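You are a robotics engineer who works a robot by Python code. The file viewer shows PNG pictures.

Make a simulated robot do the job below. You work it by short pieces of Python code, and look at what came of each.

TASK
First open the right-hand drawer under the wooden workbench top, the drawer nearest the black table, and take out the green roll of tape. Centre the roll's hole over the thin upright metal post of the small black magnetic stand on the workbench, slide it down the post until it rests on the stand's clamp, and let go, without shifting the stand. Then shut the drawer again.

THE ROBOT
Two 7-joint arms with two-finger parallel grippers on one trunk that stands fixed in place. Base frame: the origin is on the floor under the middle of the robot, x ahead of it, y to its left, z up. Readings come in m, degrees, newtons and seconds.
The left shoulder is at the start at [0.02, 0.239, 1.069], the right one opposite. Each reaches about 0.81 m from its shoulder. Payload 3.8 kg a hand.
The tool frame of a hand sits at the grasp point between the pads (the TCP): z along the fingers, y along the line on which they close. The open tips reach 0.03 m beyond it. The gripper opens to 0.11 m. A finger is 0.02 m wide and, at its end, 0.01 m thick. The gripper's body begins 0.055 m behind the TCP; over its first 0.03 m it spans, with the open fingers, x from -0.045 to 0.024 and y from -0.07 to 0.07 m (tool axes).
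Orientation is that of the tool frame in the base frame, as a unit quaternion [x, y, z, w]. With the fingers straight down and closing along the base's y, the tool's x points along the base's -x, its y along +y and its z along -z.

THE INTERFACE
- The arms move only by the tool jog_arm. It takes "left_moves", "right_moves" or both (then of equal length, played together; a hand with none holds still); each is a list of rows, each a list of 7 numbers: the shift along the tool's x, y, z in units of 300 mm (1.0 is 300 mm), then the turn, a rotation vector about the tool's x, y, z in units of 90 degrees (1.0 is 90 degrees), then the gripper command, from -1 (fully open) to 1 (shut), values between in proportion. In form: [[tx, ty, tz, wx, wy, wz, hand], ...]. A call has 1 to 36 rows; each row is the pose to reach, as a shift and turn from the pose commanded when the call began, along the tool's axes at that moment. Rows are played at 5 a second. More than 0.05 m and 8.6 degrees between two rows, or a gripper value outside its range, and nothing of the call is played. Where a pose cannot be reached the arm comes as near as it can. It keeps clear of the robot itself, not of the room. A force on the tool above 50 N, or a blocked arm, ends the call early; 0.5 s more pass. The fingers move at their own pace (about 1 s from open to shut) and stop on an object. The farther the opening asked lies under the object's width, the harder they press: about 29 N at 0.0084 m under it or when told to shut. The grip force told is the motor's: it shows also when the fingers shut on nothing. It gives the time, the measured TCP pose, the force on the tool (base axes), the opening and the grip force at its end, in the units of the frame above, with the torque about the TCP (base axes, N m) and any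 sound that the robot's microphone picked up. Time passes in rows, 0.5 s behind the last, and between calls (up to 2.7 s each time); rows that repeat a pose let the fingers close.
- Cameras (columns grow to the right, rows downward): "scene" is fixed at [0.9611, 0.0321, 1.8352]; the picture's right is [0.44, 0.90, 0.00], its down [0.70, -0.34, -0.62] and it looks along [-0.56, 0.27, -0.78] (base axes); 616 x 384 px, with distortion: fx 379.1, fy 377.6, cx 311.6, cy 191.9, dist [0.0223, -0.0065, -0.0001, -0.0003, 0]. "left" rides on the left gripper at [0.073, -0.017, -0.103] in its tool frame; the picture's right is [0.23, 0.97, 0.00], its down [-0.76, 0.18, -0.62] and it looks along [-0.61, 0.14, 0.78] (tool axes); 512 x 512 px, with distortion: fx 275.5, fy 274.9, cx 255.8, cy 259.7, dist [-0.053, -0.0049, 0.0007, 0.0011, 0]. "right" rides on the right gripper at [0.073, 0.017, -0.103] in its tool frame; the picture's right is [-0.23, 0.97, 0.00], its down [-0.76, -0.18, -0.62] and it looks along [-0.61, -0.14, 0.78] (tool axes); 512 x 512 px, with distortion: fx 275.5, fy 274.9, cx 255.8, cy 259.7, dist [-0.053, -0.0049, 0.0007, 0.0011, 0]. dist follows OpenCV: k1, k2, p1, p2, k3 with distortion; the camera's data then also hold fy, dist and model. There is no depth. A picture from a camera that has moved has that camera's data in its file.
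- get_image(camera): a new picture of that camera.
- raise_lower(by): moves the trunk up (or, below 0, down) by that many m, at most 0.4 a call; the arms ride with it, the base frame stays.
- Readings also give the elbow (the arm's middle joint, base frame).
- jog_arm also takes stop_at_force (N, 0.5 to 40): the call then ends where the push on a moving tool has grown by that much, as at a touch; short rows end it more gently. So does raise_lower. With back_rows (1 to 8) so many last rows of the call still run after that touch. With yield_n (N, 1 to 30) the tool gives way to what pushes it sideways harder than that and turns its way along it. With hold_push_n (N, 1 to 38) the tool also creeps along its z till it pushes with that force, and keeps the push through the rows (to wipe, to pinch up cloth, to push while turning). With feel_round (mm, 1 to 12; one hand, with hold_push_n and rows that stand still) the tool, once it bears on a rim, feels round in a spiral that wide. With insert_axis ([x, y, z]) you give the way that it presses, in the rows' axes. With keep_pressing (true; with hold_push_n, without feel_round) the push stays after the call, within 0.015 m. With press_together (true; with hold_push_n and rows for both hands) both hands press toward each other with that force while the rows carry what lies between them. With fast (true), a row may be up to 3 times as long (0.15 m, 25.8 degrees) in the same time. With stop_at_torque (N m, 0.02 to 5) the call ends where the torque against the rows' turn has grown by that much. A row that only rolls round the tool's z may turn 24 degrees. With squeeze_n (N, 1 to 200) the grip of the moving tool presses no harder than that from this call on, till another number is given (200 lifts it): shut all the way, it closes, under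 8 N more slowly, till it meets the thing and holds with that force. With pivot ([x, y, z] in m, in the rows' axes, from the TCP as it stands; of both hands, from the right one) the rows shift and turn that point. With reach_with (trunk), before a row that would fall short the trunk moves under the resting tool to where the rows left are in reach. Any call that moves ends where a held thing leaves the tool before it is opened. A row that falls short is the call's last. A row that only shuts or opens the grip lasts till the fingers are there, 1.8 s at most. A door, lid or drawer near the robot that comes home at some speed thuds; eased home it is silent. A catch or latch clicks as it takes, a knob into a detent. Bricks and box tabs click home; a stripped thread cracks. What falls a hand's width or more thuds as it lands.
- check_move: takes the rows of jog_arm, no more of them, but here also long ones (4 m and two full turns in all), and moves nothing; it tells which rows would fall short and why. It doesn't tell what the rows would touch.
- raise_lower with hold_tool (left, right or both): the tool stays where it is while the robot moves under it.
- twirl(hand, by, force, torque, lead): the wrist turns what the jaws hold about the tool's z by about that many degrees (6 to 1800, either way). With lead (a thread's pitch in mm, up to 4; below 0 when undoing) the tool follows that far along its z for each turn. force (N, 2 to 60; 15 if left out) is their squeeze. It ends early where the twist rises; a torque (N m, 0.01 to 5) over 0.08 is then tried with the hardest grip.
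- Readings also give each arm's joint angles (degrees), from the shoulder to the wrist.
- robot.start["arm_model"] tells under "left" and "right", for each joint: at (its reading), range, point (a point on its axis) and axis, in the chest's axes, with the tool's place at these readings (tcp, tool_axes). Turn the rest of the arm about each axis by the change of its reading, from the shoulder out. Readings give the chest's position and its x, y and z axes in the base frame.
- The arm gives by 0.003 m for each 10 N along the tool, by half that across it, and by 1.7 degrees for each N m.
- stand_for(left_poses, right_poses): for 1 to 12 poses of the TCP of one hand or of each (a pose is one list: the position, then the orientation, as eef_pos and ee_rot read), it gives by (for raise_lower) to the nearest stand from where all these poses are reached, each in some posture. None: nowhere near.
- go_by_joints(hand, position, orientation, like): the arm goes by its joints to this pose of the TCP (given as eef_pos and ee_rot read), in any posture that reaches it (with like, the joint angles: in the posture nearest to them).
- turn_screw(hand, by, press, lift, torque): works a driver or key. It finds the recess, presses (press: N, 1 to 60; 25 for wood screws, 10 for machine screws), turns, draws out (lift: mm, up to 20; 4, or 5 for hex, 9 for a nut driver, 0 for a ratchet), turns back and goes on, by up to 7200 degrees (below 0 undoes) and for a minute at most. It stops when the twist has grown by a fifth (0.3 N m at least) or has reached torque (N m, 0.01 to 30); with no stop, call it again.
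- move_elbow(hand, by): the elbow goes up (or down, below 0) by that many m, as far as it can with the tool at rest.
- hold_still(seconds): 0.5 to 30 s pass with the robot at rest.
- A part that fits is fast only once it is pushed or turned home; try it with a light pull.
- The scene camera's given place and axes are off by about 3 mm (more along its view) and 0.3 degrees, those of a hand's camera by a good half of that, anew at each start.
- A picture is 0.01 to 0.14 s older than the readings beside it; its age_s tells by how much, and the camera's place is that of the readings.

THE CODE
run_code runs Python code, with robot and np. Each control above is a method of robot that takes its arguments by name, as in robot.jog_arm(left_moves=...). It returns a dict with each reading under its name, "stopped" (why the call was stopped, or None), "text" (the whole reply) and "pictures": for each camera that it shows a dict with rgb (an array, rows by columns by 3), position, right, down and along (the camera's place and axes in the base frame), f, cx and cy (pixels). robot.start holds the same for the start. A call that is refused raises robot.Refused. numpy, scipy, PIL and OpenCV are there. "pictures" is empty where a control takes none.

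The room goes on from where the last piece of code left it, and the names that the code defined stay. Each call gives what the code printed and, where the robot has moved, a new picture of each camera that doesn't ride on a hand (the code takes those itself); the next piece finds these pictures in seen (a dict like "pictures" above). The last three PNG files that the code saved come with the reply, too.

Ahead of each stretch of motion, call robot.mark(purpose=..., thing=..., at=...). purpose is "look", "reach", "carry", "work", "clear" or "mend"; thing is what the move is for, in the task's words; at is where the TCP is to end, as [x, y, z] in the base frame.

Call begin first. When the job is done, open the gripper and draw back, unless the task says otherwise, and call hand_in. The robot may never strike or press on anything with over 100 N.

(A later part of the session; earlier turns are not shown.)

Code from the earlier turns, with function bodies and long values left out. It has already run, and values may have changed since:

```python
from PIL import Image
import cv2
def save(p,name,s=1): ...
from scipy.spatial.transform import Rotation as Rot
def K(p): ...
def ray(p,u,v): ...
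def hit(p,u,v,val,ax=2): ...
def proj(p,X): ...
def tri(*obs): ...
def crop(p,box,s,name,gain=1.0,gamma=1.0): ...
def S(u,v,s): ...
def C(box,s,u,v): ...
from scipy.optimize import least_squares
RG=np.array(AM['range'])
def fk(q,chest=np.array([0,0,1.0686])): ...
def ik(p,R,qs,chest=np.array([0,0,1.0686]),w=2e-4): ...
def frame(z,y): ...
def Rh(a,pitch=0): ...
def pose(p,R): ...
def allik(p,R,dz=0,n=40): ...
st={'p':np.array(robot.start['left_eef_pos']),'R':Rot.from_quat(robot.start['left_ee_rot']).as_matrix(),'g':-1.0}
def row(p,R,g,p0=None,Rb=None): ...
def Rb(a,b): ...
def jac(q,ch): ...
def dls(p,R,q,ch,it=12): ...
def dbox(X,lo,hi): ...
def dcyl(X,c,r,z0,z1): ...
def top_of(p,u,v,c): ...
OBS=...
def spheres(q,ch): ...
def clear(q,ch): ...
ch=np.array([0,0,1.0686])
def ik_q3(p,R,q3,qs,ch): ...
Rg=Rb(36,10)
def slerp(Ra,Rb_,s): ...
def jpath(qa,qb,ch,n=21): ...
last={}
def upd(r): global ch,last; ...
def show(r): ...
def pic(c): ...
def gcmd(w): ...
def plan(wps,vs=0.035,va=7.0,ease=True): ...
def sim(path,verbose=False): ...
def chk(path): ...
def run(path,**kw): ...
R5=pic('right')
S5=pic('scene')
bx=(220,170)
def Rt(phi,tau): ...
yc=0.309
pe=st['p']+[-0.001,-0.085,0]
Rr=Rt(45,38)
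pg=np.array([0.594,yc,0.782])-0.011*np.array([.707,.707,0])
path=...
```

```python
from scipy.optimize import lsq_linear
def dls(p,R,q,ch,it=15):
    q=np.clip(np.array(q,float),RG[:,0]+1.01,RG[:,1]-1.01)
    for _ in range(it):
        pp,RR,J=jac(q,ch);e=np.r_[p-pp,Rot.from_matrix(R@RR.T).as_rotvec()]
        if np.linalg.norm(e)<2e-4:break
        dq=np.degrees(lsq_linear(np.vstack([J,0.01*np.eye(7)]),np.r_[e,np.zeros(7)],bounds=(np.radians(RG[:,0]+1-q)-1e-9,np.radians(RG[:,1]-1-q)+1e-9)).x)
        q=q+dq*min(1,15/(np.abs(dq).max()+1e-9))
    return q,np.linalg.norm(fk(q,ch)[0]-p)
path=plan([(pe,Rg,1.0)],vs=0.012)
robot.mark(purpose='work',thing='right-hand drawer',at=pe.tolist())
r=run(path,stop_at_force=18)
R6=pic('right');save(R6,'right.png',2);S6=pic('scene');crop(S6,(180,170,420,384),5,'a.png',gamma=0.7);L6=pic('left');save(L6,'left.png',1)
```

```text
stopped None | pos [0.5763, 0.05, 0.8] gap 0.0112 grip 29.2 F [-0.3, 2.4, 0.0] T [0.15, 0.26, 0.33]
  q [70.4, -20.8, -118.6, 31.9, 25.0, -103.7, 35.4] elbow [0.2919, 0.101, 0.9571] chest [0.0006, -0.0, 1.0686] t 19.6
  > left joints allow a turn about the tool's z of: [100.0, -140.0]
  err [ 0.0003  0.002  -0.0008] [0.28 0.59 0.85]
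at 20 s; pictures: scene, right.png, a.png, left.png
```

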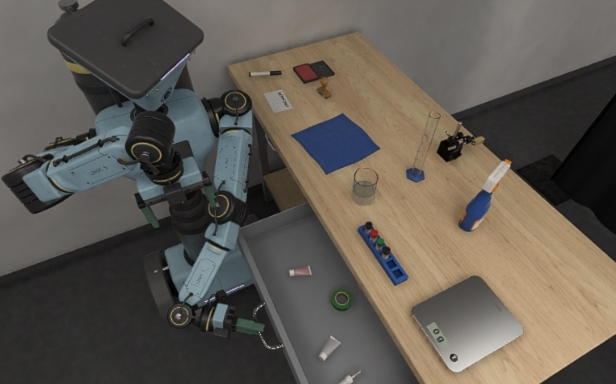

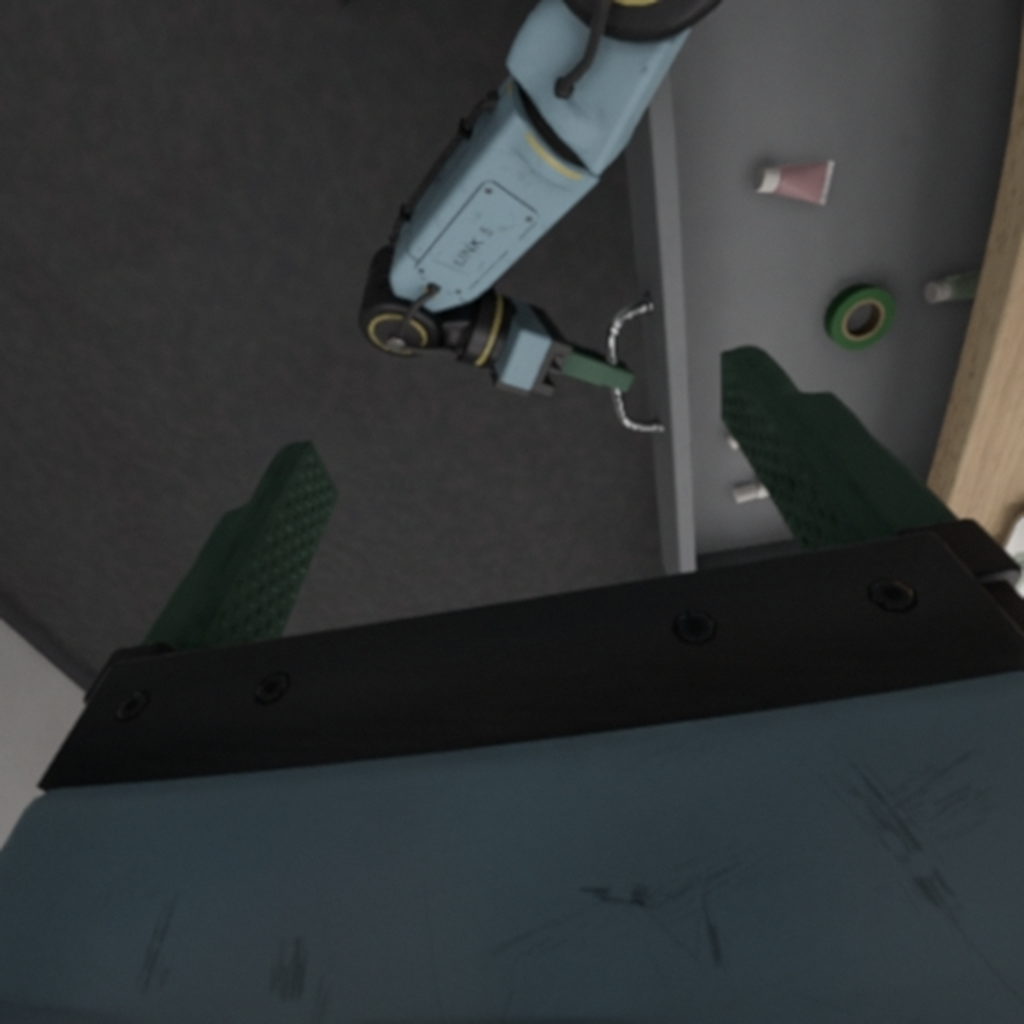

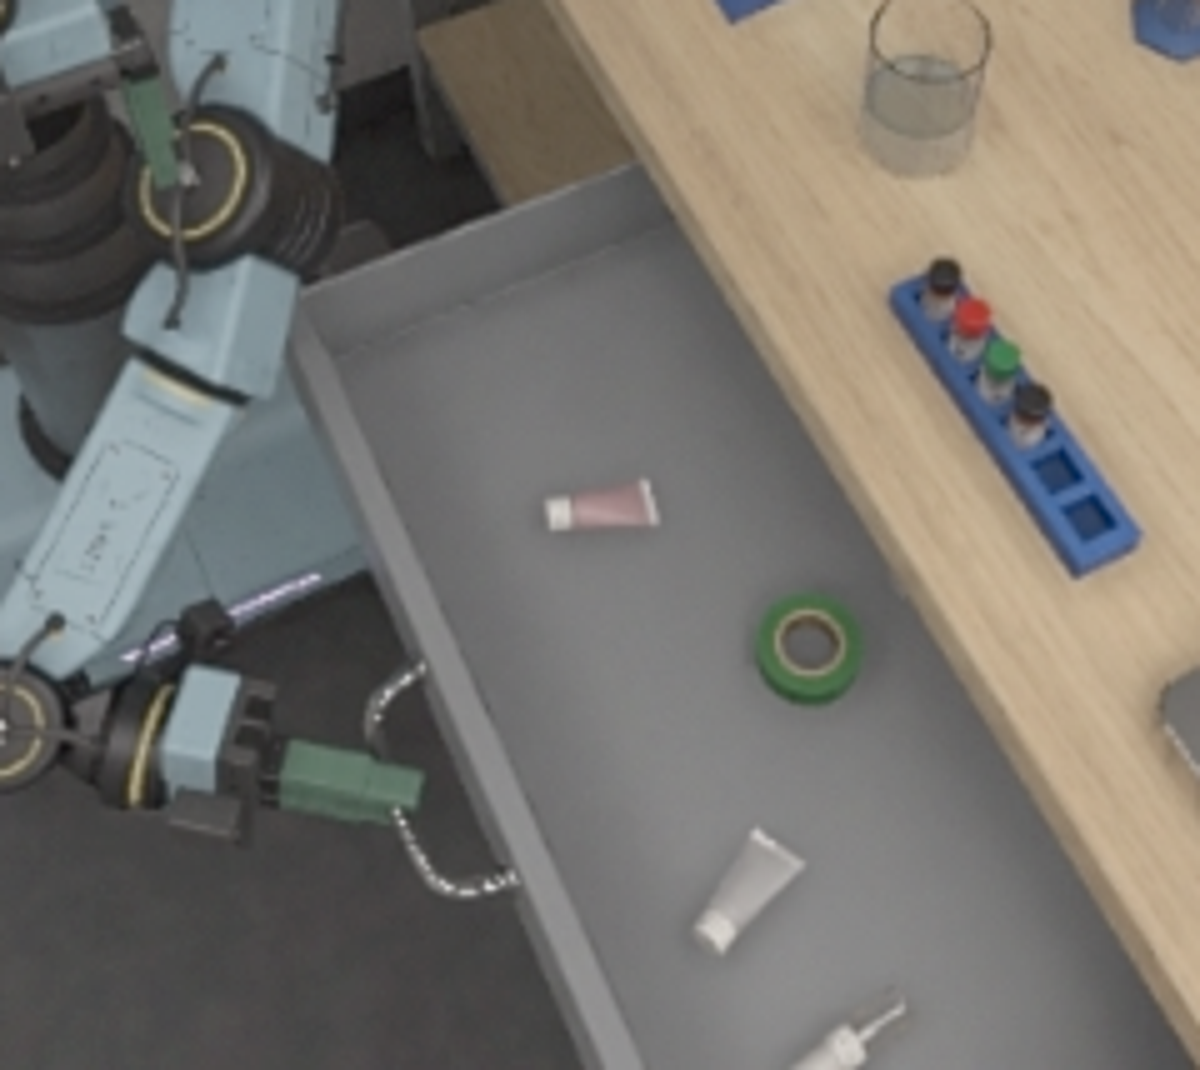

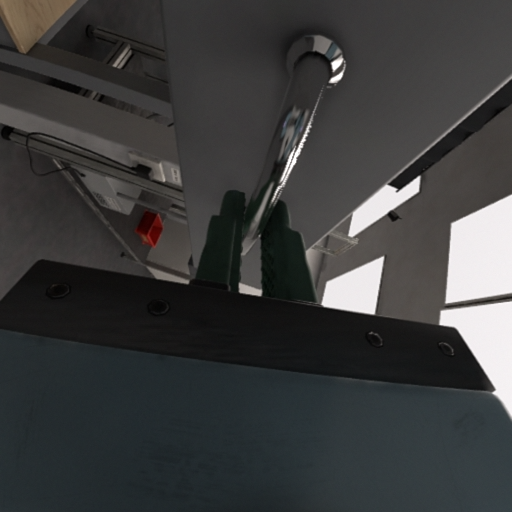

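```python
bx=(180,170)
X,e=tri((S6,*C(bx,5,810,642)),(R6,*S(862,319,2)));print('roll top centre',X,e)
print('OD',np.linalg.norm(hit(S6,*C(bx,5,757,645),X[2])-hit(S6,*C(bx,5,862,645),X[2])))
print('tube',[hit(S6,*C(bx,5,u,v),0.76) for u,v in [(547,513),(655,503)]],'green tube',hit(R6,*S(930,292,2),0.76))
OBS['dfront']=lambda X:dbox(X,[0.285,0.096,0.742],[0.885,0.116,0.856])
OBS['dside']=lambda X:dbox(X,[0.275,0.096,0.742],[0.30,0.4,0.845])
OBS['handle']=lambda X:dbox(X,[0.513,0.055,0.793],[0.653,0.096,0.805])
p_handle_open=st['p'].copy()
W0=st['p']-0.19*Rg[:,2];print('wrist',W0)
def byW(W,R): return np.array(W)+0.19*R[:,2]
Ra=Rb(54,10)
pg=np.array([0.592,0.307,0.782])-0.011*np.array([.707,.707,0])
R1=slerp(Ra,Rr,0.15);R2_=slerp(Ra,Rr,0.7)
wps=[(byW(W0+[-0.025,0.002,0.0],Ra),Ra,gcmd(0.035)),
     (byW(W0+[-0.03,0.025,0.125],R1),R1,gcmd(0.035)),
     ([0.54,0.15,0.945],R2_,gcmd(0.07)),
     (pg-0.10*Rr[:,2],Rr,gcmd(0.09))]
print([np.array(w[0]) for w in wps])
path=plan(wps,vs=0.033,va=6.5)
sim(path,True);chk(path)
```

```text
roll top centre [0.5956 0.3102 0.7683] [0.0021127592441083256, 0.00211275924410827]
OD 0.061552439101153975
tube [array([0.449 , 0.2044, 0.76  ]), array([0.4723, 0.2674, 0.76  ])] green tube [0.5844 0.3817 0.76  ]
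wrist [ 0.4643 -0.1034  0.8275]
[array([0.593 , 0.0086, 0.8081]), array([0.5747, 0.0442, 0.9155]), array([0.54 , 0.15 , 0.945]), array([0.5407, 0.2557, 0.8608])]
[0.5797 0.0397 0.8009] [  71.  -21. -119.   34.   24. -102.   36.] 0.0 [0.29 0.1  0.96] {'bench': 0.143, 'under': 0.177, 'glass': 0.294, 'cyl': 0.496, 'spray': 0.581, 'rhand': 0.142, 'dfront': 0.022, 'dside': 0.049, 'handle': 0.021}
[0.5863 0.0246 0.8021] [  71.  -21. -120.   34.   22.  -99.   36.] 0.0 [0.29 0.1  0.96] {'bench': 0.143, 'under': 0.177, 'glass': 0.296, 'cyl': 0.497, 'spray': 0.583, 'rhand': 0.14, 'dfront': 0.036, 'dside': 0.05, 'handle': 0.023}
[0.5918 0.0116 0.8051] [  73.  -19. -122.   41.   21.  -98.   38.] 0.0 [0.3  0.11 0.97] {'bench': 0.143, 'under': 0.177, 'glass': 0.287, 'cyl': 0.492, 'spray': 0.57, 'rhand': 0.134, 'dfront': 0.037, 'dside': 0.052, 'handle': 0.032}
[0.5928 0.009  0.8109] [  75.  -16. -122.   48.   19.  -98.   40.] 0.0 [0.31 0.12 0.98] {'bench': 0.143, 'under': 0.177, 'glass': 0.271, 'cyl': 0.483, 'spray': 0.552, 'rhand': 0.126, 'dfront': 0.036, 'dside': 0.059, 'handle': 0.036}
[0.589  0.0159 0.8404] [  80.  -13. -118.   56.   21. -102.   42.] 0.0 [0.32 0.14 1.  ] {'bench': 0.144, 'under': 0.177, 'glass': 0.252, 'cyl': 0.472, 'spray': 0.532, 'rhand': 0.109, 'dfront': 0.049, 'dside': 0.08, 'handle': 0.025}
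[0.5824 0.0281 0.882 ] [  85.   -8. -114.   66.   24. -107.   44.] 0.0001 [0.33 0.16 1.03] {'bench': 0.144, 'under': 0.177, 'glass': 0.229, 'cyl': 0.45, 'spray': 0.505, 'rhand': 0.094, 'dfront': 0.056, 'dside': 0.11, 'handle': 0.033}
[0.576  0.0412 0.9123] [  88.   -5. -111.   72.   26. -111.   45.] 0.0 [0.34 0.18 1.05] {'bench': 0.144, 'under': 0.177, 'glass': 0.211, 'cyl': 0.43, 'spray': 0.485, 'rhand': 0.091, 'dfront': 0.046, 'dside': 0.131, 'handle': 0.056}
[0.571  0.0524 0.9205] [  89.   -2. -108.   75.   27. -113.   49.] 0.0 [0.34 0.2  1.05] {'bench': 0.144, 'under': 0.177, 'glass': 0.199, 'cyl': 0.417, 'spray': 0.473, 'rhand': 0.091, 'dfront': 0.041, 'dside': 0.138, 'handle': 0.063}
[0.5656 0.0634 0.9266] [  90.   -1. -107.   77.   31. -114.   55.] 0.0 [0.34 0.21 1.06] {'bench': 0.144, 'under': 0.177, 'glass': 0.192, 'cyl': 0.407, 'spray': 0.463, 'rhand': 0.082, 'dfront': 0.038, 'dside': 0.143, 'handle': 0.07}
[0.5601 0.0745 0.9318] [  93.    1. -108.   79.   37. -114.   62.] 0.0 [0.34 0.22 1.08] {'bench': 0.144, 'under': 0.177, 'glass': 0.187, 'cyl': 0.398, 'spray': 0.454, 'rhand': 0.072, 'dfront': 0.036, 'dside': 0.143, 'handle': 0.077}
[0.5546 0.0861 0.9361] [  95.    3. -107.   82.   41. -114.   68.] 0.0 [0.34 0.23 1.09] {'bench': 0.144, 'under': 0.177, 'glass': 0.179, 'cyl': 0.386, 'spray': 0.443, 'rhand': 0.063, 'dfront': 0.036, 'dside': 0.142, 'handle': 0.082}
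[0.5496 0.0982 0.9396] [  96.    6. -106.   85.   44. -114.   74.] 0.0 [0.34 0.24 1.09] {'bench': 0.144, 'under': 0.177, 'glass': 0.168, 'cyl': 0.371, 'spray': 0.43, 'rhand': 0.058, 'dfront': 0.038, 'dside': 0.143, 'handle': 0.087}
[0.5453 0.1112 0.9422] [  96.    9. -104.   87.   47. -114.   79.] 0.0 [0.34 0.26 1.1 ] {'bench': 0.144, 'under': 0.175, 'glass': 0.154, 'cyl': 0.355, 'spray': 0.416, 'rhand': 0.054, 'dfront': 0.041, 'dside': 0.144, 'handle': 0.092}
[0.5421 0.1253 0.944 ] [  96.   12. -102.   89.   48. -114.   83.] 0.0 [0.34 0.28 1.09] {'bench': 0.141, 'under': 0.164, 'glass': 0.137, 'cyl': 0.336, 'spray': 0.401, 'rhand': 0.05, 'dfront': 0.045, 'dside': 0.146, 'handle': 0.097}
[0.5403 0.1406 0.9449] [  95.   16.  -99.   91.   49. -113.   87.] 0.0 [0.34 0.3  1.09] {'bench': 0.133, 'under': 0.152, 'glass': 0.12, 'cyl': 0.317, 'spray': 0.385, 'rhand': 0.047, 'dfront': 0.048, 'dside': 0.15, 'handle': 0.102}
[0.54   0.1577 0.9438] [  94.   19.  -97.   93.   50. -112.   91.] 0.0 [0.33 0.32 1.09] {'bench': 0.125, 'under': 0.139, 'glass': 0.101, 'cyl': 0.297, 'spray': 0.37, 'rhand': 0.044, 'dfront': 0.053, 'dside': 0.154, 'handle': 0.108}
[0.54   0.178  0.9333] [  92.   24.  -95.   95.   50. -110.   95.] 0.0 [0.33 0.34 1.08] {'bench': 0.115, 'under': 0.123, 'glass': 0.079, 'cyl': 0.275, 'spray': 0.354, 'rhand': 0.049, 'dfront': 0.056, 'dside': 0.154, 'handle': 0.109}
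[0.5401 0.2011 0.9142] [  90.   28.  -93.   97.   49. -107.   98.] 0.0 [0.32 0.37 1.07] {'bench': 0.091, 'under': 0.105, 'glass': 0.055, 'cyl': 0.252, 'spray': 0.34, 'rhand': 0.063, 'dfront': 0.055, 'dside': 0.151, 'handle': 0.11}
[0.5403 0.2264 0.8899] [  87.   33.  -92.   99.   48. -102.  102.] 0.0 [0.31 0.39 1.05] {'bench': 0.067, 'under': 0.087, 'glass': 0.034, 'cyl': 0.23, 'spray': 0.329, 'rhand': 0.09, 'dfront': 0.039, 'dside': 0.142, 'handle': 0.105}
[0.5405 0.2463 0.8701] [ 84.  37. -92.  99.  48. -98. 104.] 0.0 [0.29 0.41 1.04] {'bench': 0.049, 'under': 0.076, 'glass': 0.023, 'cyl': 0.215, 'spray': 0.323, 'rhand': 0.116, 'dfront': 0.031, 'dside': 0.132, 'handle': 0.097}
[0.5407 0.2557 0.8608] [ 83.  39. -91.  99.  47. -96. 105.] 0.0 [0.29 0.42 1.04] {'bench': 0.042, 'under': 0.072, 'glass': 0.019, 'cyl': 0.209, 'spray': 0.321, 'rhand': 0.129, 'dfront': 0.031, 'dside': 0.127, 'handle': 0.095}
end q [ 83.  39. -91.  99.  47. -96. 105.] err 0.0 {'bench': 0.042, 'under': 0.072, 'glass': 0.019, 'cyl': 0.209, 'spray': 0.321, 'rhand': 0.044, 'dfront': 0.022, 'dside': 0.049, 'handle': 0.021}
every row is in reach
at 20 s; pictures: scene
```

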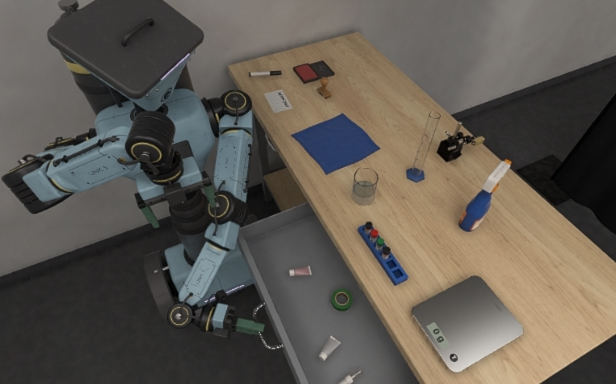

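```python
RH=np.array([0,0,0.0])
OBS['rhand']=lambda X:dbox(X-RH,[0.33,-0.075,1.16],[0.48,0.075,1.45])
def sim2(path,q,c,verbose=False,keys=None):
    cl={};RH[2]=c[2]-1.0686;em=0
    for p,R,g in path:
        q,e=dls(p,R,q,c);cc=clear(q,c);em=max(em,e)
        for k,v in cc.items(): cl[k]=min(cl.get(k,9),v)
        if verbose: print(p.round(3),q.round(0),round(e,4),fk(q,c)[2][3].round(2),{k:v for k,v in cc.items() if v<0.08})
    print('end q',q.round(0),'err',round(em,4),'elbow',fk(q,c)[2][3].round(3),cl);RH[2]=ch[2]-1.0686;return q
def plan_from(p,R,g,wps,**kw):
    s0=dict(st);st.update(p=np.array(p,float),R=R,g=g)
    try: return plan(wps,**kw)
    finally: st.update(s0)
pa=byW(W0+[-0.025,0.002,0.0],Ra)
pg=np.array([0.595,0.309,0.782])-0.011*np.array([.707,.707,0])
q1=sim2(plan([(pa,Ra,gcmd(0.035))]),np.array(last['left_joint angles']),ch)
for dz in [0.12,0.15]:
    c2=ch+[0,0,dz]
    pth=plan_from(pa+[0,0,dz],Ra,0,[([0.555,0.16,0.945],slerp(Ra,Rr,0.7),0),(pg-0.10*Rr[:,2],Rr,0)],vs=0.033,va=6.5)
    q2=sim2(pth,q1,c2)
    q3=sim2(plan_from(pth[-1][0],Rr,0,[(pg,Rr,0)]),q2,c2)
    q4=sim2(plan_from(pg,Rr,0,[(pg+[-0.02,-0.03,0.08],Rr,0),([0.50,0.31,1.02],Rr,0),([0.29,0.53,1.11],Rr,0),([0.225,0.72,1.11],Rt(40,38),0),([0.335,0.845,1.09],Rt(40,38),0),([0.335,0.845,1.01],Rt(40,38),0)]),q3,c2,dz==0.15)
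```

```text
end q [  75.  -16. -122.   48.   19.  -97.   40.] err 0.0 elbow [0.308 0.124 0.974] {'bench': 0.143, 'under': 0.177, 'glass': 0.271, 'cyl': 0.484, 'spray': 0.553, 'rhand': 0.128, 'dfront': 0.018, 'dside': 0.049, 'handle': 0.021}
end q [ 62.  35. -82.  90.  30. -90. 103.] err 0.0 elbow [0.271 0.4   1.062] {'bench': 0.04, 'under': 0.091, 'glass': 0.053, 'cyl': 0.231, 'spray': 0.346, 'rhand': 0.126, 'dfront': 0.032, 'dside': 0.147, 'handle': 0.08}
end q [ 58.  30. -83.  68.  28. -72.  98.] err 0.0 elbow [0.273 0.375 1.038] {'bench': 0.0, 'under': 0.046, 'glass': 0.053, 'cyl': 0.233, 'spray': 0.331, 'rhand': 0.247, 'dfront': 0.03, 'dside': 0.114, 'handle': 0.073}
end q [ 72.  93. -80.  55.  95. -46.   2.] err 0.0001 elbow [0.032 0.562 1.19 ] {'bench': 0.0, 'under': 0.052, 'glass': 0.055, 'cyl': 0.054, 'spray': 0.173, 'rhand': 0.138, 'dfront': 0.035, 'dside': 0.12, 'handle': 0.072}
end q [ 61.  34. -84.  87.  29. -86. 104.] err 0.0 elbow [0.27  0.394 1.082] {'bench': 0.04, 'under': 0.091, 'glass': 0.069, 'cyl': 0.238, 'spray': 0.351, 'rhand': 0.128, 'dfront': 0.032, 'dside': 0.147, 'handle': 0.095}
end q [ 57.  27. -85.  62.  27. -68.  99.] err 0.0 elbow [0.273 0.361 1.057] {'bench': 0.0, 'under': 0.046, 'glass': 0.068, 'cyl': 0.24, 'spray': 0.331, 'rhand': 0.275, 'dfront': 0.03, 'dside': 0.124, 'handle': 0.073}
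[0.585 0.295 0.793] [ 58.  28. -85.  65.  27. -70.  99.] 0.0 [0.27 0.36 1.06] {'bench': 0.0, 'under': 0.052, 'glass': 0.074, 'dfront': 0.049, 'handle': 0.074}
[0.58  0.283 0.816] [ 59.  30. -85.  70.  28. -75. 100.] 0.0 [0.27 0.37 1.07] {'bench': 0.011, 'under': 0.064, 'glass': 0.072, 'dfront': 0.037, 'handle': 0.072}
[0.572 0.273 0.847] [ 61.  32. -84.  78.  29. -81. 101.] 0.0 [0.28 0.38 1.08] {'bench': 0.028, 'under': 0.076, 'glass': 0.071, 'dfront': 0.035}
[0.562 0.272 0.879] [ 63.  34. -83.  84.  31. -85. 101.] 0.0 [0.27 0.4  1.09] {'bench': 0.024, 'under': 0.077, 'glass': 0.072, 'dfront': 0.055}
[0.551 0.276 0.914] [ 65.  38. -81.  91.  33. -90. 101.] 0.0 [0.27 0.41 1.11] {'bench': 0.02, 'under': 0.073, 'glass': 0.077}
[0.539 0.283 0.949] [ 67.  41. -80.  98.  35. -94. 100.] 0.0 [0.26 0.43 1.12] {'bench': 0.03, 'under': 0.073}
[0.525 0.292 0.982] [ 69.  45. -78. 103.  38. -98.  99.] 0.0 [0.26 0.44 1.14] {'bench': 0.056}
[0.51  0.303 1.008] [  71.   48.  -77.  108.   40. -101.   99.] 0.0 [0.25 0.46 1.15] {}
[0.494 0.314 1.026] [  72.   51.  -75.  113.   42. -103.   99.] 0.0 [0.24 0.47 1.16] {}
[0.474 0.329 1.041] [  73.   56.  -74.  118.   44. -104.   99.] 0.0 [0.22 0.49 1.16] {}
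[0.452 0.347 1.055] [  73.   61.  -73.  123.   47. -104.   98.] 0.0 [0.2  0.51 1.17] {'glass': 0.079}
[0.427 0.369 1.068] [  73.   67.  -71.  128.   49. -104.   97.] 0.0 [0.17 0.53 1.18] {'glass': 0.062}
[0.401 0.393 1.08 ] [  73.   74.  -69.  132.   52. -102.   95.] 0.0 [0.13 0.54 1.2 ] {'glass': 0.056}
[0.375 0.419 1.09 ] [ 74.  83. -68. 136.  55. -99.  93.] 0.0 [0.09 0.55 1.21] {'glass': 0.062}
[0.349 0.447 1.099] [ 74.  91. -67. 138.  57. -95.  89.] 0.0 [0.04 0.56 1.22] {'glass': 0.071}
[0.326 0.475 1.105] [ 74. 100. -67. 139.  59. -89.  84.] 0.0 [-0.    0.56  1.24] {'glass': 0.077}
[0.306 0.504 1.109] [ 74. 107. -68. 139.  61. -83.  79.] 0.0 [-0.04  0.55  1.25] {}
[0.289 0.532 1.11 ] [ 75. 114. -70. 137.  63. -77.  74.] 0.0 [-0.08  0.55  1.26] {}
[0.274 0.561 1.11 ] [ 75. 119. -72. 134.  64. -71.  66.] 0.0 [-0.1   0.53  1.26] {}
[0.259 0.594 1.11 ] [ 75. 123. -74. 130.  67. -66.  58.] 0.0 [-0.12  0.52  1.26] {}
[0.245 0.628 1.11 ] [ 76. 126. -75. 124.  71. -61.  50.] 0.0 [-0.14  0.52  1.27] {}
[0.234 0.662 1.11 ] [ 76. 127. -77. 118.  75. -57.  41.] 0.0 [-0.14  0.51  1.27] {}
[0.227 0.695 1.11 ] [ 76. 127. -78. 111.  79. -55.  32.] 0.0 [-0.14  0.51  1.26] {}
[0.225 0.725 1.11 ] [ 77. 125. -78. 104.  82. -54.  25.] 0.0 [-0.13  0.52  1.26] {}
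[0.241 0.757 1.109] [ 77. 120. -78.  95.  85. -54.  20.] 0.0 [-0.11  0.53  1.26] {'cyl': 0.078}
[0.27  0.791 1.106] [ 76. 112. -77.  83.  86. -54.  15.] 0.0 [-0.07  0.55  1.25] {'cyl': 0.062}
[0.303 0.82  1.102] [ 76. 103. -75.  70.  87. -55.   9.] 0.0001 [-0.02  0.56  1.24] {'cyl': 0.06}
[0.328 0.84  1.096] [ 77.  96. -74.  59.  87. -55.   4.] 0.0001 [0.02 0.56 1.23] {'cyl': 0.054}
[0.335 0.845 1.087] [ 76.  94. -74.  55.  88. -54.   2.] 0.0 [0.03 0.56 1.22] {'cyl': 0.054}
[0.335 0.845 1.058] [ 74.  94. -78.  55.  92. -49.   2.] 0.0 [0.03 0.56 1.22] {'cyl': 0.054}
[0.335 0.845 1.026] [ 71.  93. -83.  55.  97. -43.   2.] 0.0 [0.03 0.56 1.22] {'cyl': 0.054}
[0.335 0.845 1.01 ] [ 70.  92. -85.  54.  99. -40.   1.] 0.0 [0.04 0.56 1.22] {'cyl': 0.054}
end q [ 70.  92. -85.  54.  99. -40.   1.] err 0.0001 elbow [0.037 0.562 1.215] {'bench': 0.0, 'under': 0.052, 'glass': 0.056, 'cyl': 0.054, 'spray': 0.173, 'rhand': 0.157, 'dfront': 0.035, 'dside': 0.13, 'handle': 0.072}
at 20 s; pictures: none, as the robot has not moved
```

```python
go=gcmd(0.035)
path=[(st['p'],Rg,go)]*2+plan_from(st['p'],Rg,go,[(pa,Ra,go)],vs=0.02,va=6)
robot.mark(purpose='clear',thing='right-hand drawer handle',at=pa.tolist())
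r=run(path)
L7=pic('left');save(L7,'left.png',1);R7=pic('right');save(R7,'right.png',2)
```

```text
stopped None | pos [0.5944, 0.0082, 0.8074] gap 0.0352 grip 0.1 F [0.4, -0.2, 0.3] T [-0.01, -0.02, -0.01]
  q [74.4, -16.3, -121.5, 47.4, 17.9, -96.9, 39.1] elbow [0.3053, 0.1227, 0.9719] chest [0.0005, -0.0002, 1.0686] t 21.6
  > left joints allow a turn about the tool's z of: [220.0, -150.0]
  err [ 0.0014 -0.0004 -0.0007] [ 0.06  0.13 -0.23]
at 22 s; pictures: scene, left.png, right.png
```

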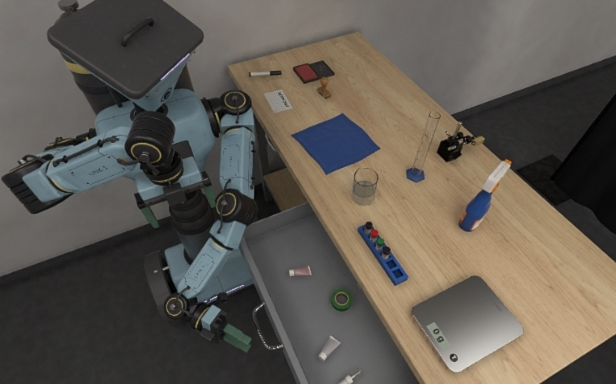

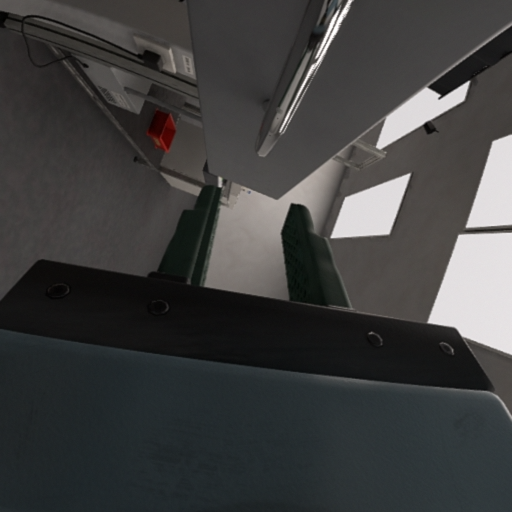

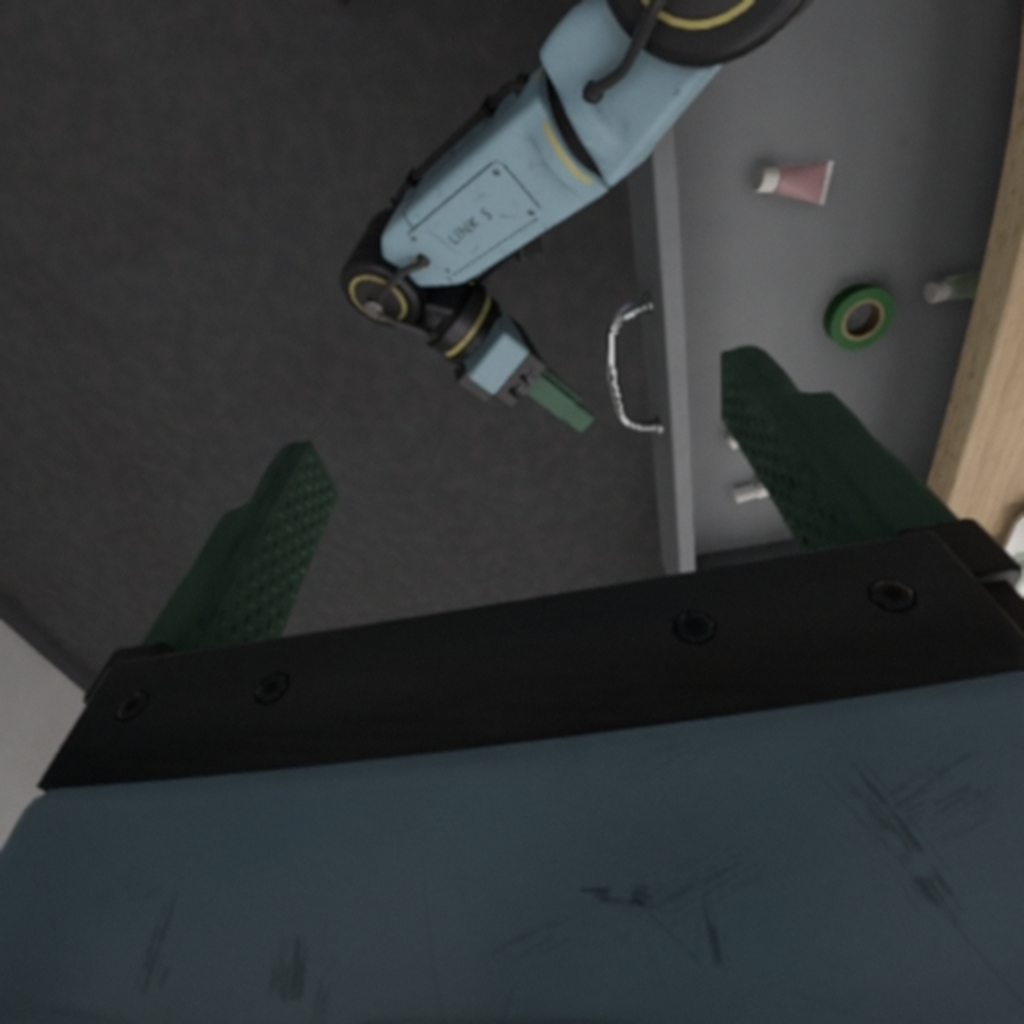

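```python
robot.mark(purpose='reach',thing='green roll of tape',at=pg.tolist())
z0=ch[2]
r=robot.raise_lower(by=0.14);upd(r);show(r)
st['p']=st['p']+[0,0,ch[2]-z0];RH[2]=ch[2]-1.0686
print(st['p'])
if r['stopped'] is None:
    path=plan([([0.555,0.16,0.95],slerp(Ra,Rr,0.7),gcmd(0.07)),(pg-0.10*Rr[:,2],Rr,gcmd(0.088))],vs=0.033,va=6.5)
    sim(path)
    t=robot.check_move(left_moves=[row(*x) for x in path])['text'];print(t)
    if 'every row' in t:
        r=run(path)
        L8=pic('left');save(L8,'left.png',2);R8=pic('right');save(R8,'right.png',2)
```

```text
stopped None | pos [0.5939, 0.0082, 0.9473] gap 0.0352 grip 0.2 F [-0.7, 0.0, -0.1] T [-0.01, 0.03, -0.01]
  q [73.9, -15.9, -120.0, 47.6, 16.3, -97.2, 38.4] elbow [0.3059, 0.1261, 1.1097] chest [0.0003, 0.0002, 1.2081] t 23.8
[0.593  0.0086 0.9476]
end q [ 59.  34. -79.  88.  27. -89. 102.] err 0.0 {'bench': 0.04, 'under': 0.091, 'glass': 0.062, 'cyl': 0.238, 'spray': 0.353, 'rhand': 0.133, 'dfront': 0.032, 'dside': 0.147, 'handle': 0.093}
every row is in reach
stopped None | pos [0.5428, 0.258, 0.8615] gap 0.0885 grip 0.0 F [-0.2, 0.2, -0.3] T [0.02, -0.03, -0.01]
  q [58.9, 33.9, -79.7, 88.1, 27.0, -88.7, 101.7] elbow [0.2644, 0.3941, 1.0666] chest [0.0001, 0.0001, 1.2084] t 27.6
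  > left joints allow a turn about the tool's z of: [300.0, -130.0]
  err [-0.0009  0.0003  0.0007] [ 0.15 -0.06 -0.21]
at 28 s; pictures: scene, left.png, right.png
```

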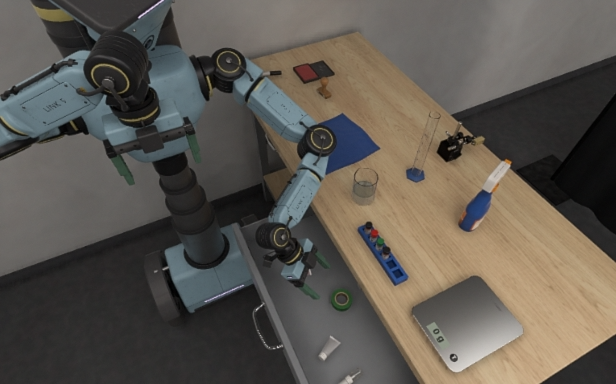

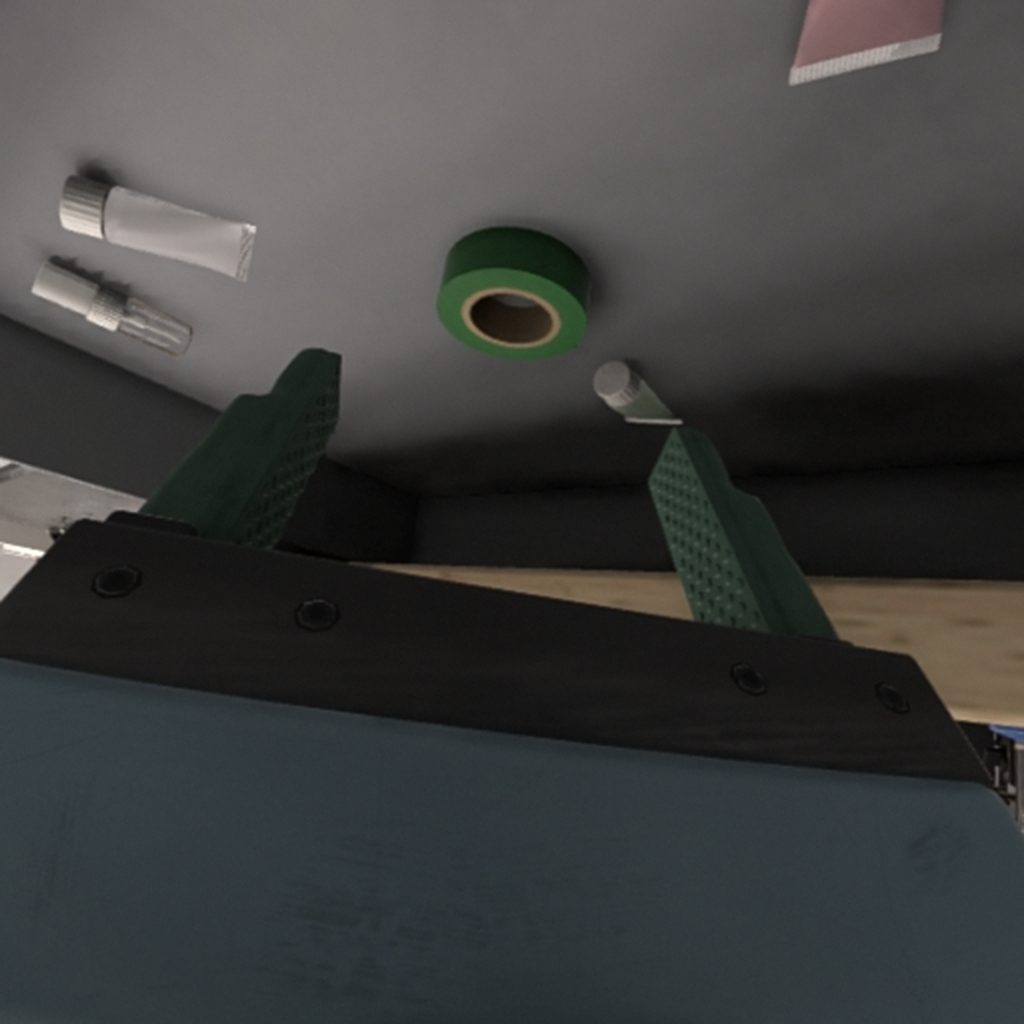

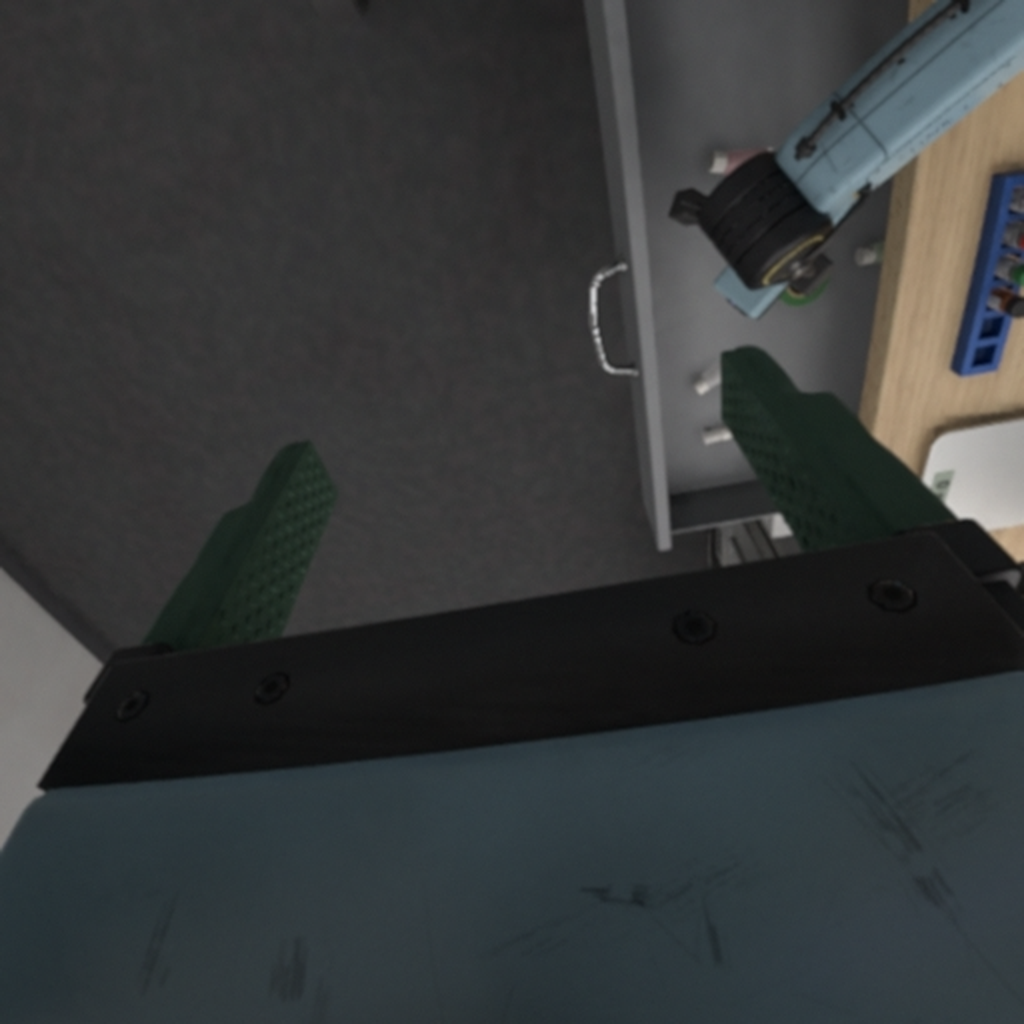

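```python
def ring_pts(p,box):
    a=p['rgb'].astype(float);x0,y0,x1,y1=box;s=4
    sub=cv2.resize(a[y0:y1,x0:x1],None,fx=s,fy=s,interpolation=cv2.INTER_CUBIC)
    g=(sub[...,1]-0.5*(sub[...,0]+sub[...,2]))/(sub.mean(2)+5)
    m=(cv2.GaussianBlur(g,(0,0),2)>0.27).astype(np.uint8)
    cs,h=cv2.findContours(m,cv2.RETR_CCOMP,cv2.CHAIN_APPROX_NONE)
    cs=sorted(cs,key=cv2.contourArea,reverse=True)[:2]
    return [(c[:,0]+.5)/s-.5+[x0,y0] for c in cs]
def circ(P2):
    A=np.c_[2*P2,np.ones(len(P2))];s=np.linalg.lstsq(A,(P2**2).sum(1),rcond=None)[0];r=np.sqrt(s[2]+s[:2]@s[:2]);return s[:2],r,np.std(np.linalg.norm(P2-s[:2],axis=1))
out,inn=ring_pts(L8,(205,100,300,190))
for z in [0.762,0.768,0.774]:
    c,rr,sd=circ(np.array([hit(L8,u,v,z)[:2] for u,v in inn[::6]]));print(z,c,rr,sd)
uv=proj(L8,[c[0],c[1],z])[0]
print(tri((S6,*C(bx,5,810,642)),(R6,*S(862,319,2)),(L8,*uv)))
print(tri((S6,*C(bx,5,810,642)),(L8,*uv)))
def overlay(p,box,s,curves,name,gamma=0.7):
    a=((p['rgb']/255.)**gamma*255).astype(np.uint8)
    im=np.ascontiguousarray(cv2.resize(a[box[1]:box[3],box[0]:box[2]],None,fx=s,fy=s,interpolation=cv2.INTER_CUBIC))
    for X in curves:
        for u,v in proj(p,X): cv2.circle(im,(int(round((u-box[0]+.5)*s-.5)),int(round((v-box[1]+.5)*s-.5))),2,(255,0,0),-1)
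    Image.fromarray(im).save(name)
def circle3(c,r,z,n=48):
    t=np.linspace(0,2*np.pi,n,endpoint=False);return np.c_[c[0]+r*np.cos(t),c[1]+r*np.sin(t),np.full(n,z)]
c,rr,sd=circ(np.array([hit(L8,u,v,0.769)[:2] for u,v in inn[::6]]))
overlay(L8,(205,100,305,190),10,[circle3(c,0.03,0.769),circle3(c,0.03,0.750),circle3(c,0.016,0.769)],'a.png')
```

```text
0.762 [0.6009 0.3139] 0.021560183555202714 0.00017273712014120114
0.768 [0.5951 0.307 ] 0.020608998986607844 0.00016511636484085459
0.774 [0.5893 0.3002] 0.019657814417988837 0.00015749560954050903
(array([0.596 , 0.31  , 0.7671]), [0.0014468982961269785, 0.0028537652437012765, 0.0014854578960766306])
(array([0.5961, 0.3084, 0.7669]), [0.0001070215952709065, 0.00010702159527085255])
at 28 s; pictures: a.png
```

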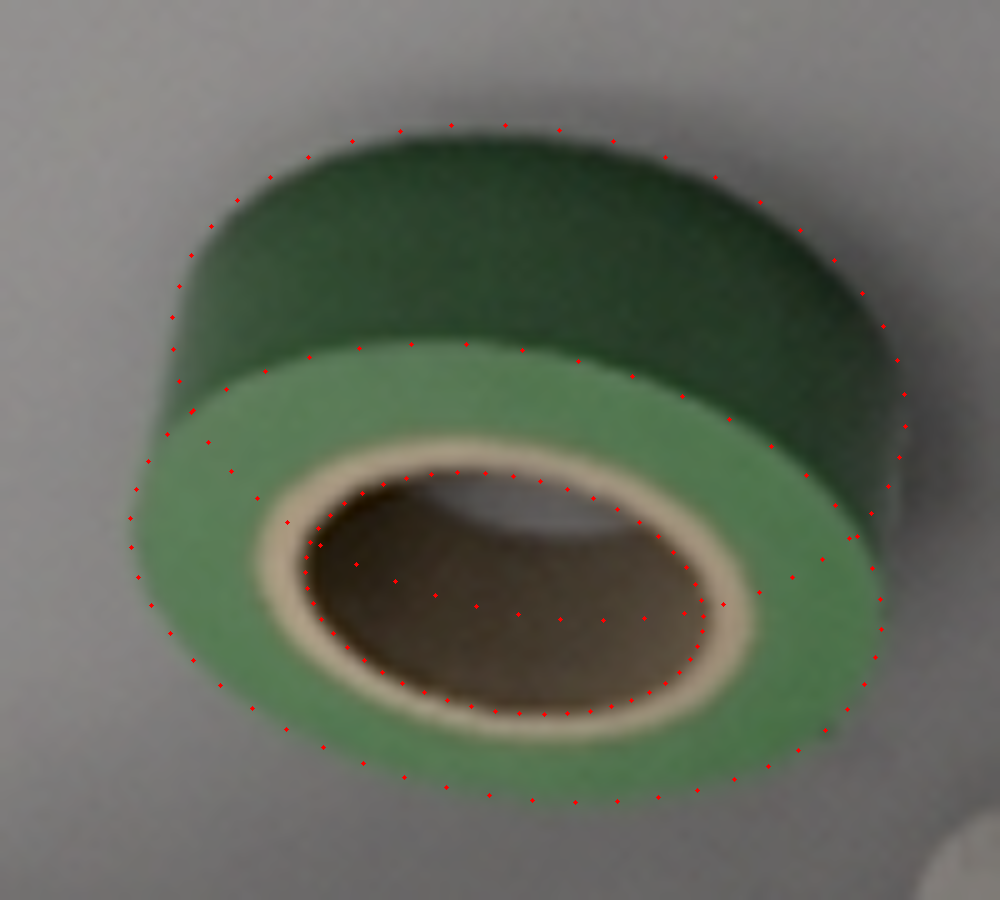

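```python
rc=np.array([0.5955,0.3078,0.7675])
pg=np.array([rc[0]-0.0078,rc[1]-0.0078,0.782])
path=plan([(pg,Rr,gcmd(0.085))],vs=0.018)
sim(path)
r=run(path)
L9=pic('left');save(L9,'left.png',2)
overlay(L9,(160,130,360,300),5,[circle3(rc,0.0303,rc[2]),circle3(rc,0.0162,rc[2]),circle3(rc,0.0303,0.749)],'a.png')
```

```text
end q [ 56.  28. -81.  63.  25. -70.  97.] err 0.0001 {'bench': 0.002, 'under': 0.047, 'glass': 0.062, 'cyl': 0.239, 'spray': 0.333, 'rhand': 0.261, 'dfront': 0.029, 'dside': 0.117, 'handle': 0.072}
stopped None | pos [0.5883, 0.2987, 0.7819] gap 0.0854 grip 0.2 F [-0.2, -1.2, -0.2] T [0.01, 0.01, 0.0]
  q [55.0, 27.7, -79.6, 63.6, 24.0, -70.2, 96.3] elbow [0.269, 0.3623, 1.0407] chest [0.0002, 0.0001, 1.2084] t 29.7
  > left joints allow a turn about the tool's z of: [290.0, -130.0]
  err [ 0.0006 -0.0013 -0.0001] [ 0.17 -0.21 -0.08]
at 30 s; pictures: scene, left.png, a.png
```

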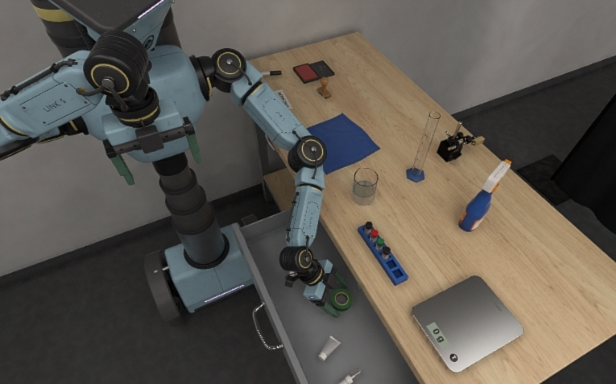

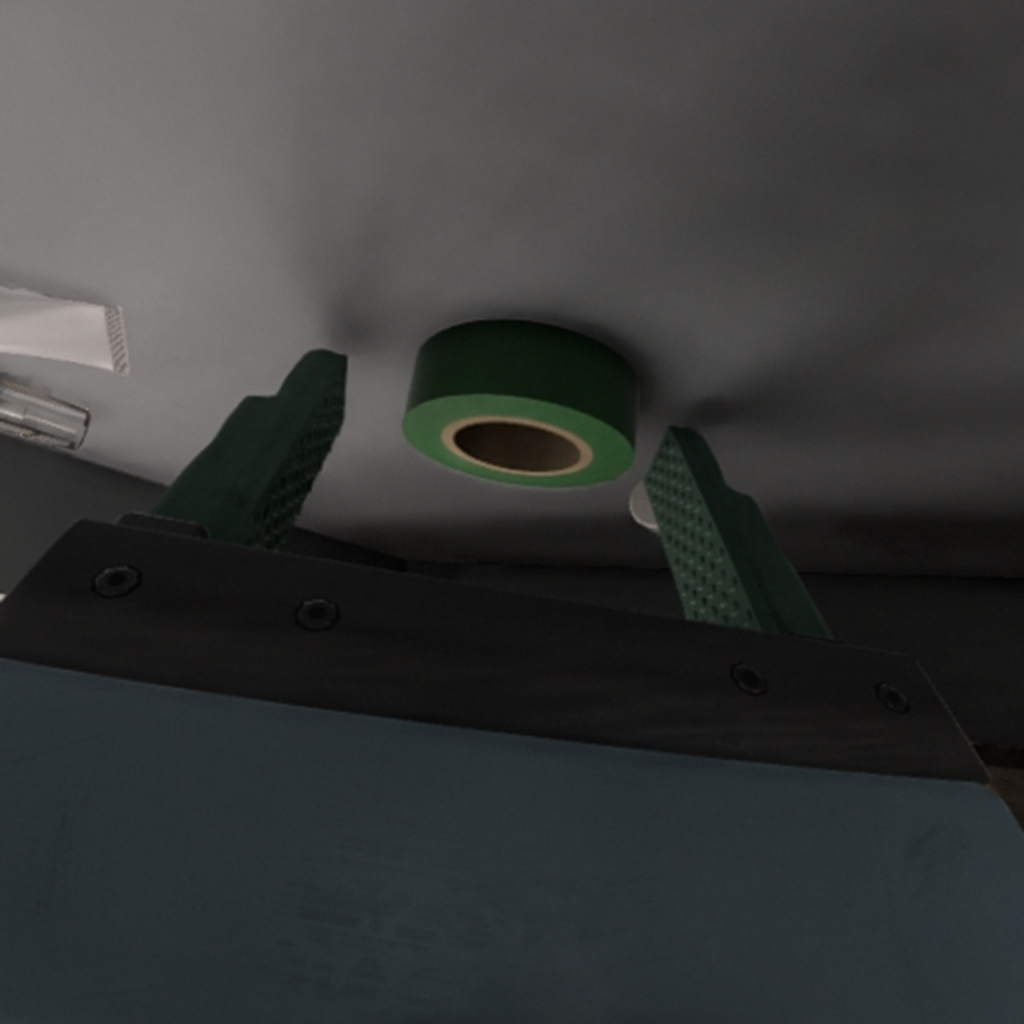

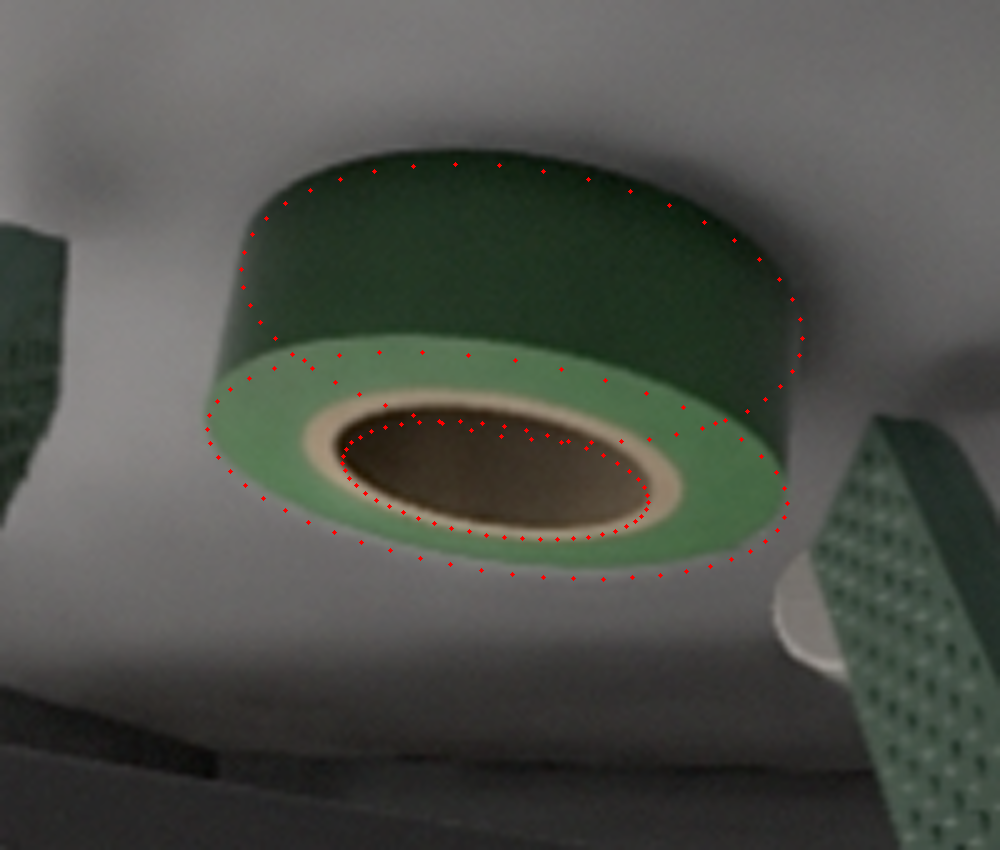

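```python
L9=pic('left')
_,inn9=ring_pts(L9,(195,150,322,250))
def fitring(obs,x0):
    def f(x):
        return np.concatenate([np.linalg.norm(np.array([hit(p,u,v,x[2])[:2] for u,v in pts[::8]])-x[:2],axis=1)-x[3] for p,pts in obs])
    s=least_squares(f,x0);return s.x,np.std(s.fun)
x,sd=fitring([(L8,inn),(L9,inn9)],[0.595,0.307,0.767,0.02]);print(x,sd)
pm_=np.array(last['left_eef_pos']);Rm_=Rot.from_quat(last['left_ee_rot']).as_matrix()
d=x[:3]-pm_;print('ahead',d@[.707,.707,0],'left',d@[-.707,.707,0],'z',d[2],'tool',Rm_.T@d)
# finger corners as seen
for (u,v),yy in [((346,356),-0.0427),((671,427),0.0427),((644,482),0.0427)]:
    o,dd=ray(L9,*S(u,v,2));o=Rm_.T@(o-pm_);dd=Rm_.T@dd;X=o+dd*(yy-o[1])/dd[1];print(X,pm_+Rm_@X)
```

```text
[0.5984 0.3106 0.7647 0.0214] 0.00039210975296230917
ahead 0.015535794275146756 left 0.0012522818527402149 z -0.01716859801479864 tool [-0.0016  0.0013  0.0231]
[ 0.0204 -0.0427  0.0112] [0.612  0.262  0.7605]
[0.0115 0.0427 0.03  ] [0.5649 0.3356 0.7512]
[-0.0084  0.0427  0.031 ] [0.5764 0.3472 0.7628]
at 30 s; pictures: none, as the robot has not moved
```

```python
pg2=pg+[0.002,0.0035,-0.0025]
r=run([(pg2,Rr,gcmd(0.078)),(pg2,Rr,gcmd(0.068)),(pg2,Rr,gcmd(0.045)),(pg2,Rr,gcmd(0.045))])
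L10=pic('left');save(L10,'left.png',2)
```

```text
stopped None | pos [0.5902, 0.3029, 0.7798] gap 0.0592 grip 29.4 F [-0.5, -0.7, -0.5] T [-0.01, -0.04, -0.01]
  q [54.9, 27.6, -79.4, 62.5, 24.1, -69.2, 95.8] elbow [0.269, 0.3623, 1.0407] chest [0.0001, 0.0001, 1.2084] t 31.4
  > left joints allow a turn about the tool's z of: [290.0, -130.0]
  err [ 0.0005 -0.0006  0.0003] [ 0.11 -0.35 -0.13]
at 31 s; pictures: scene, left.png
```

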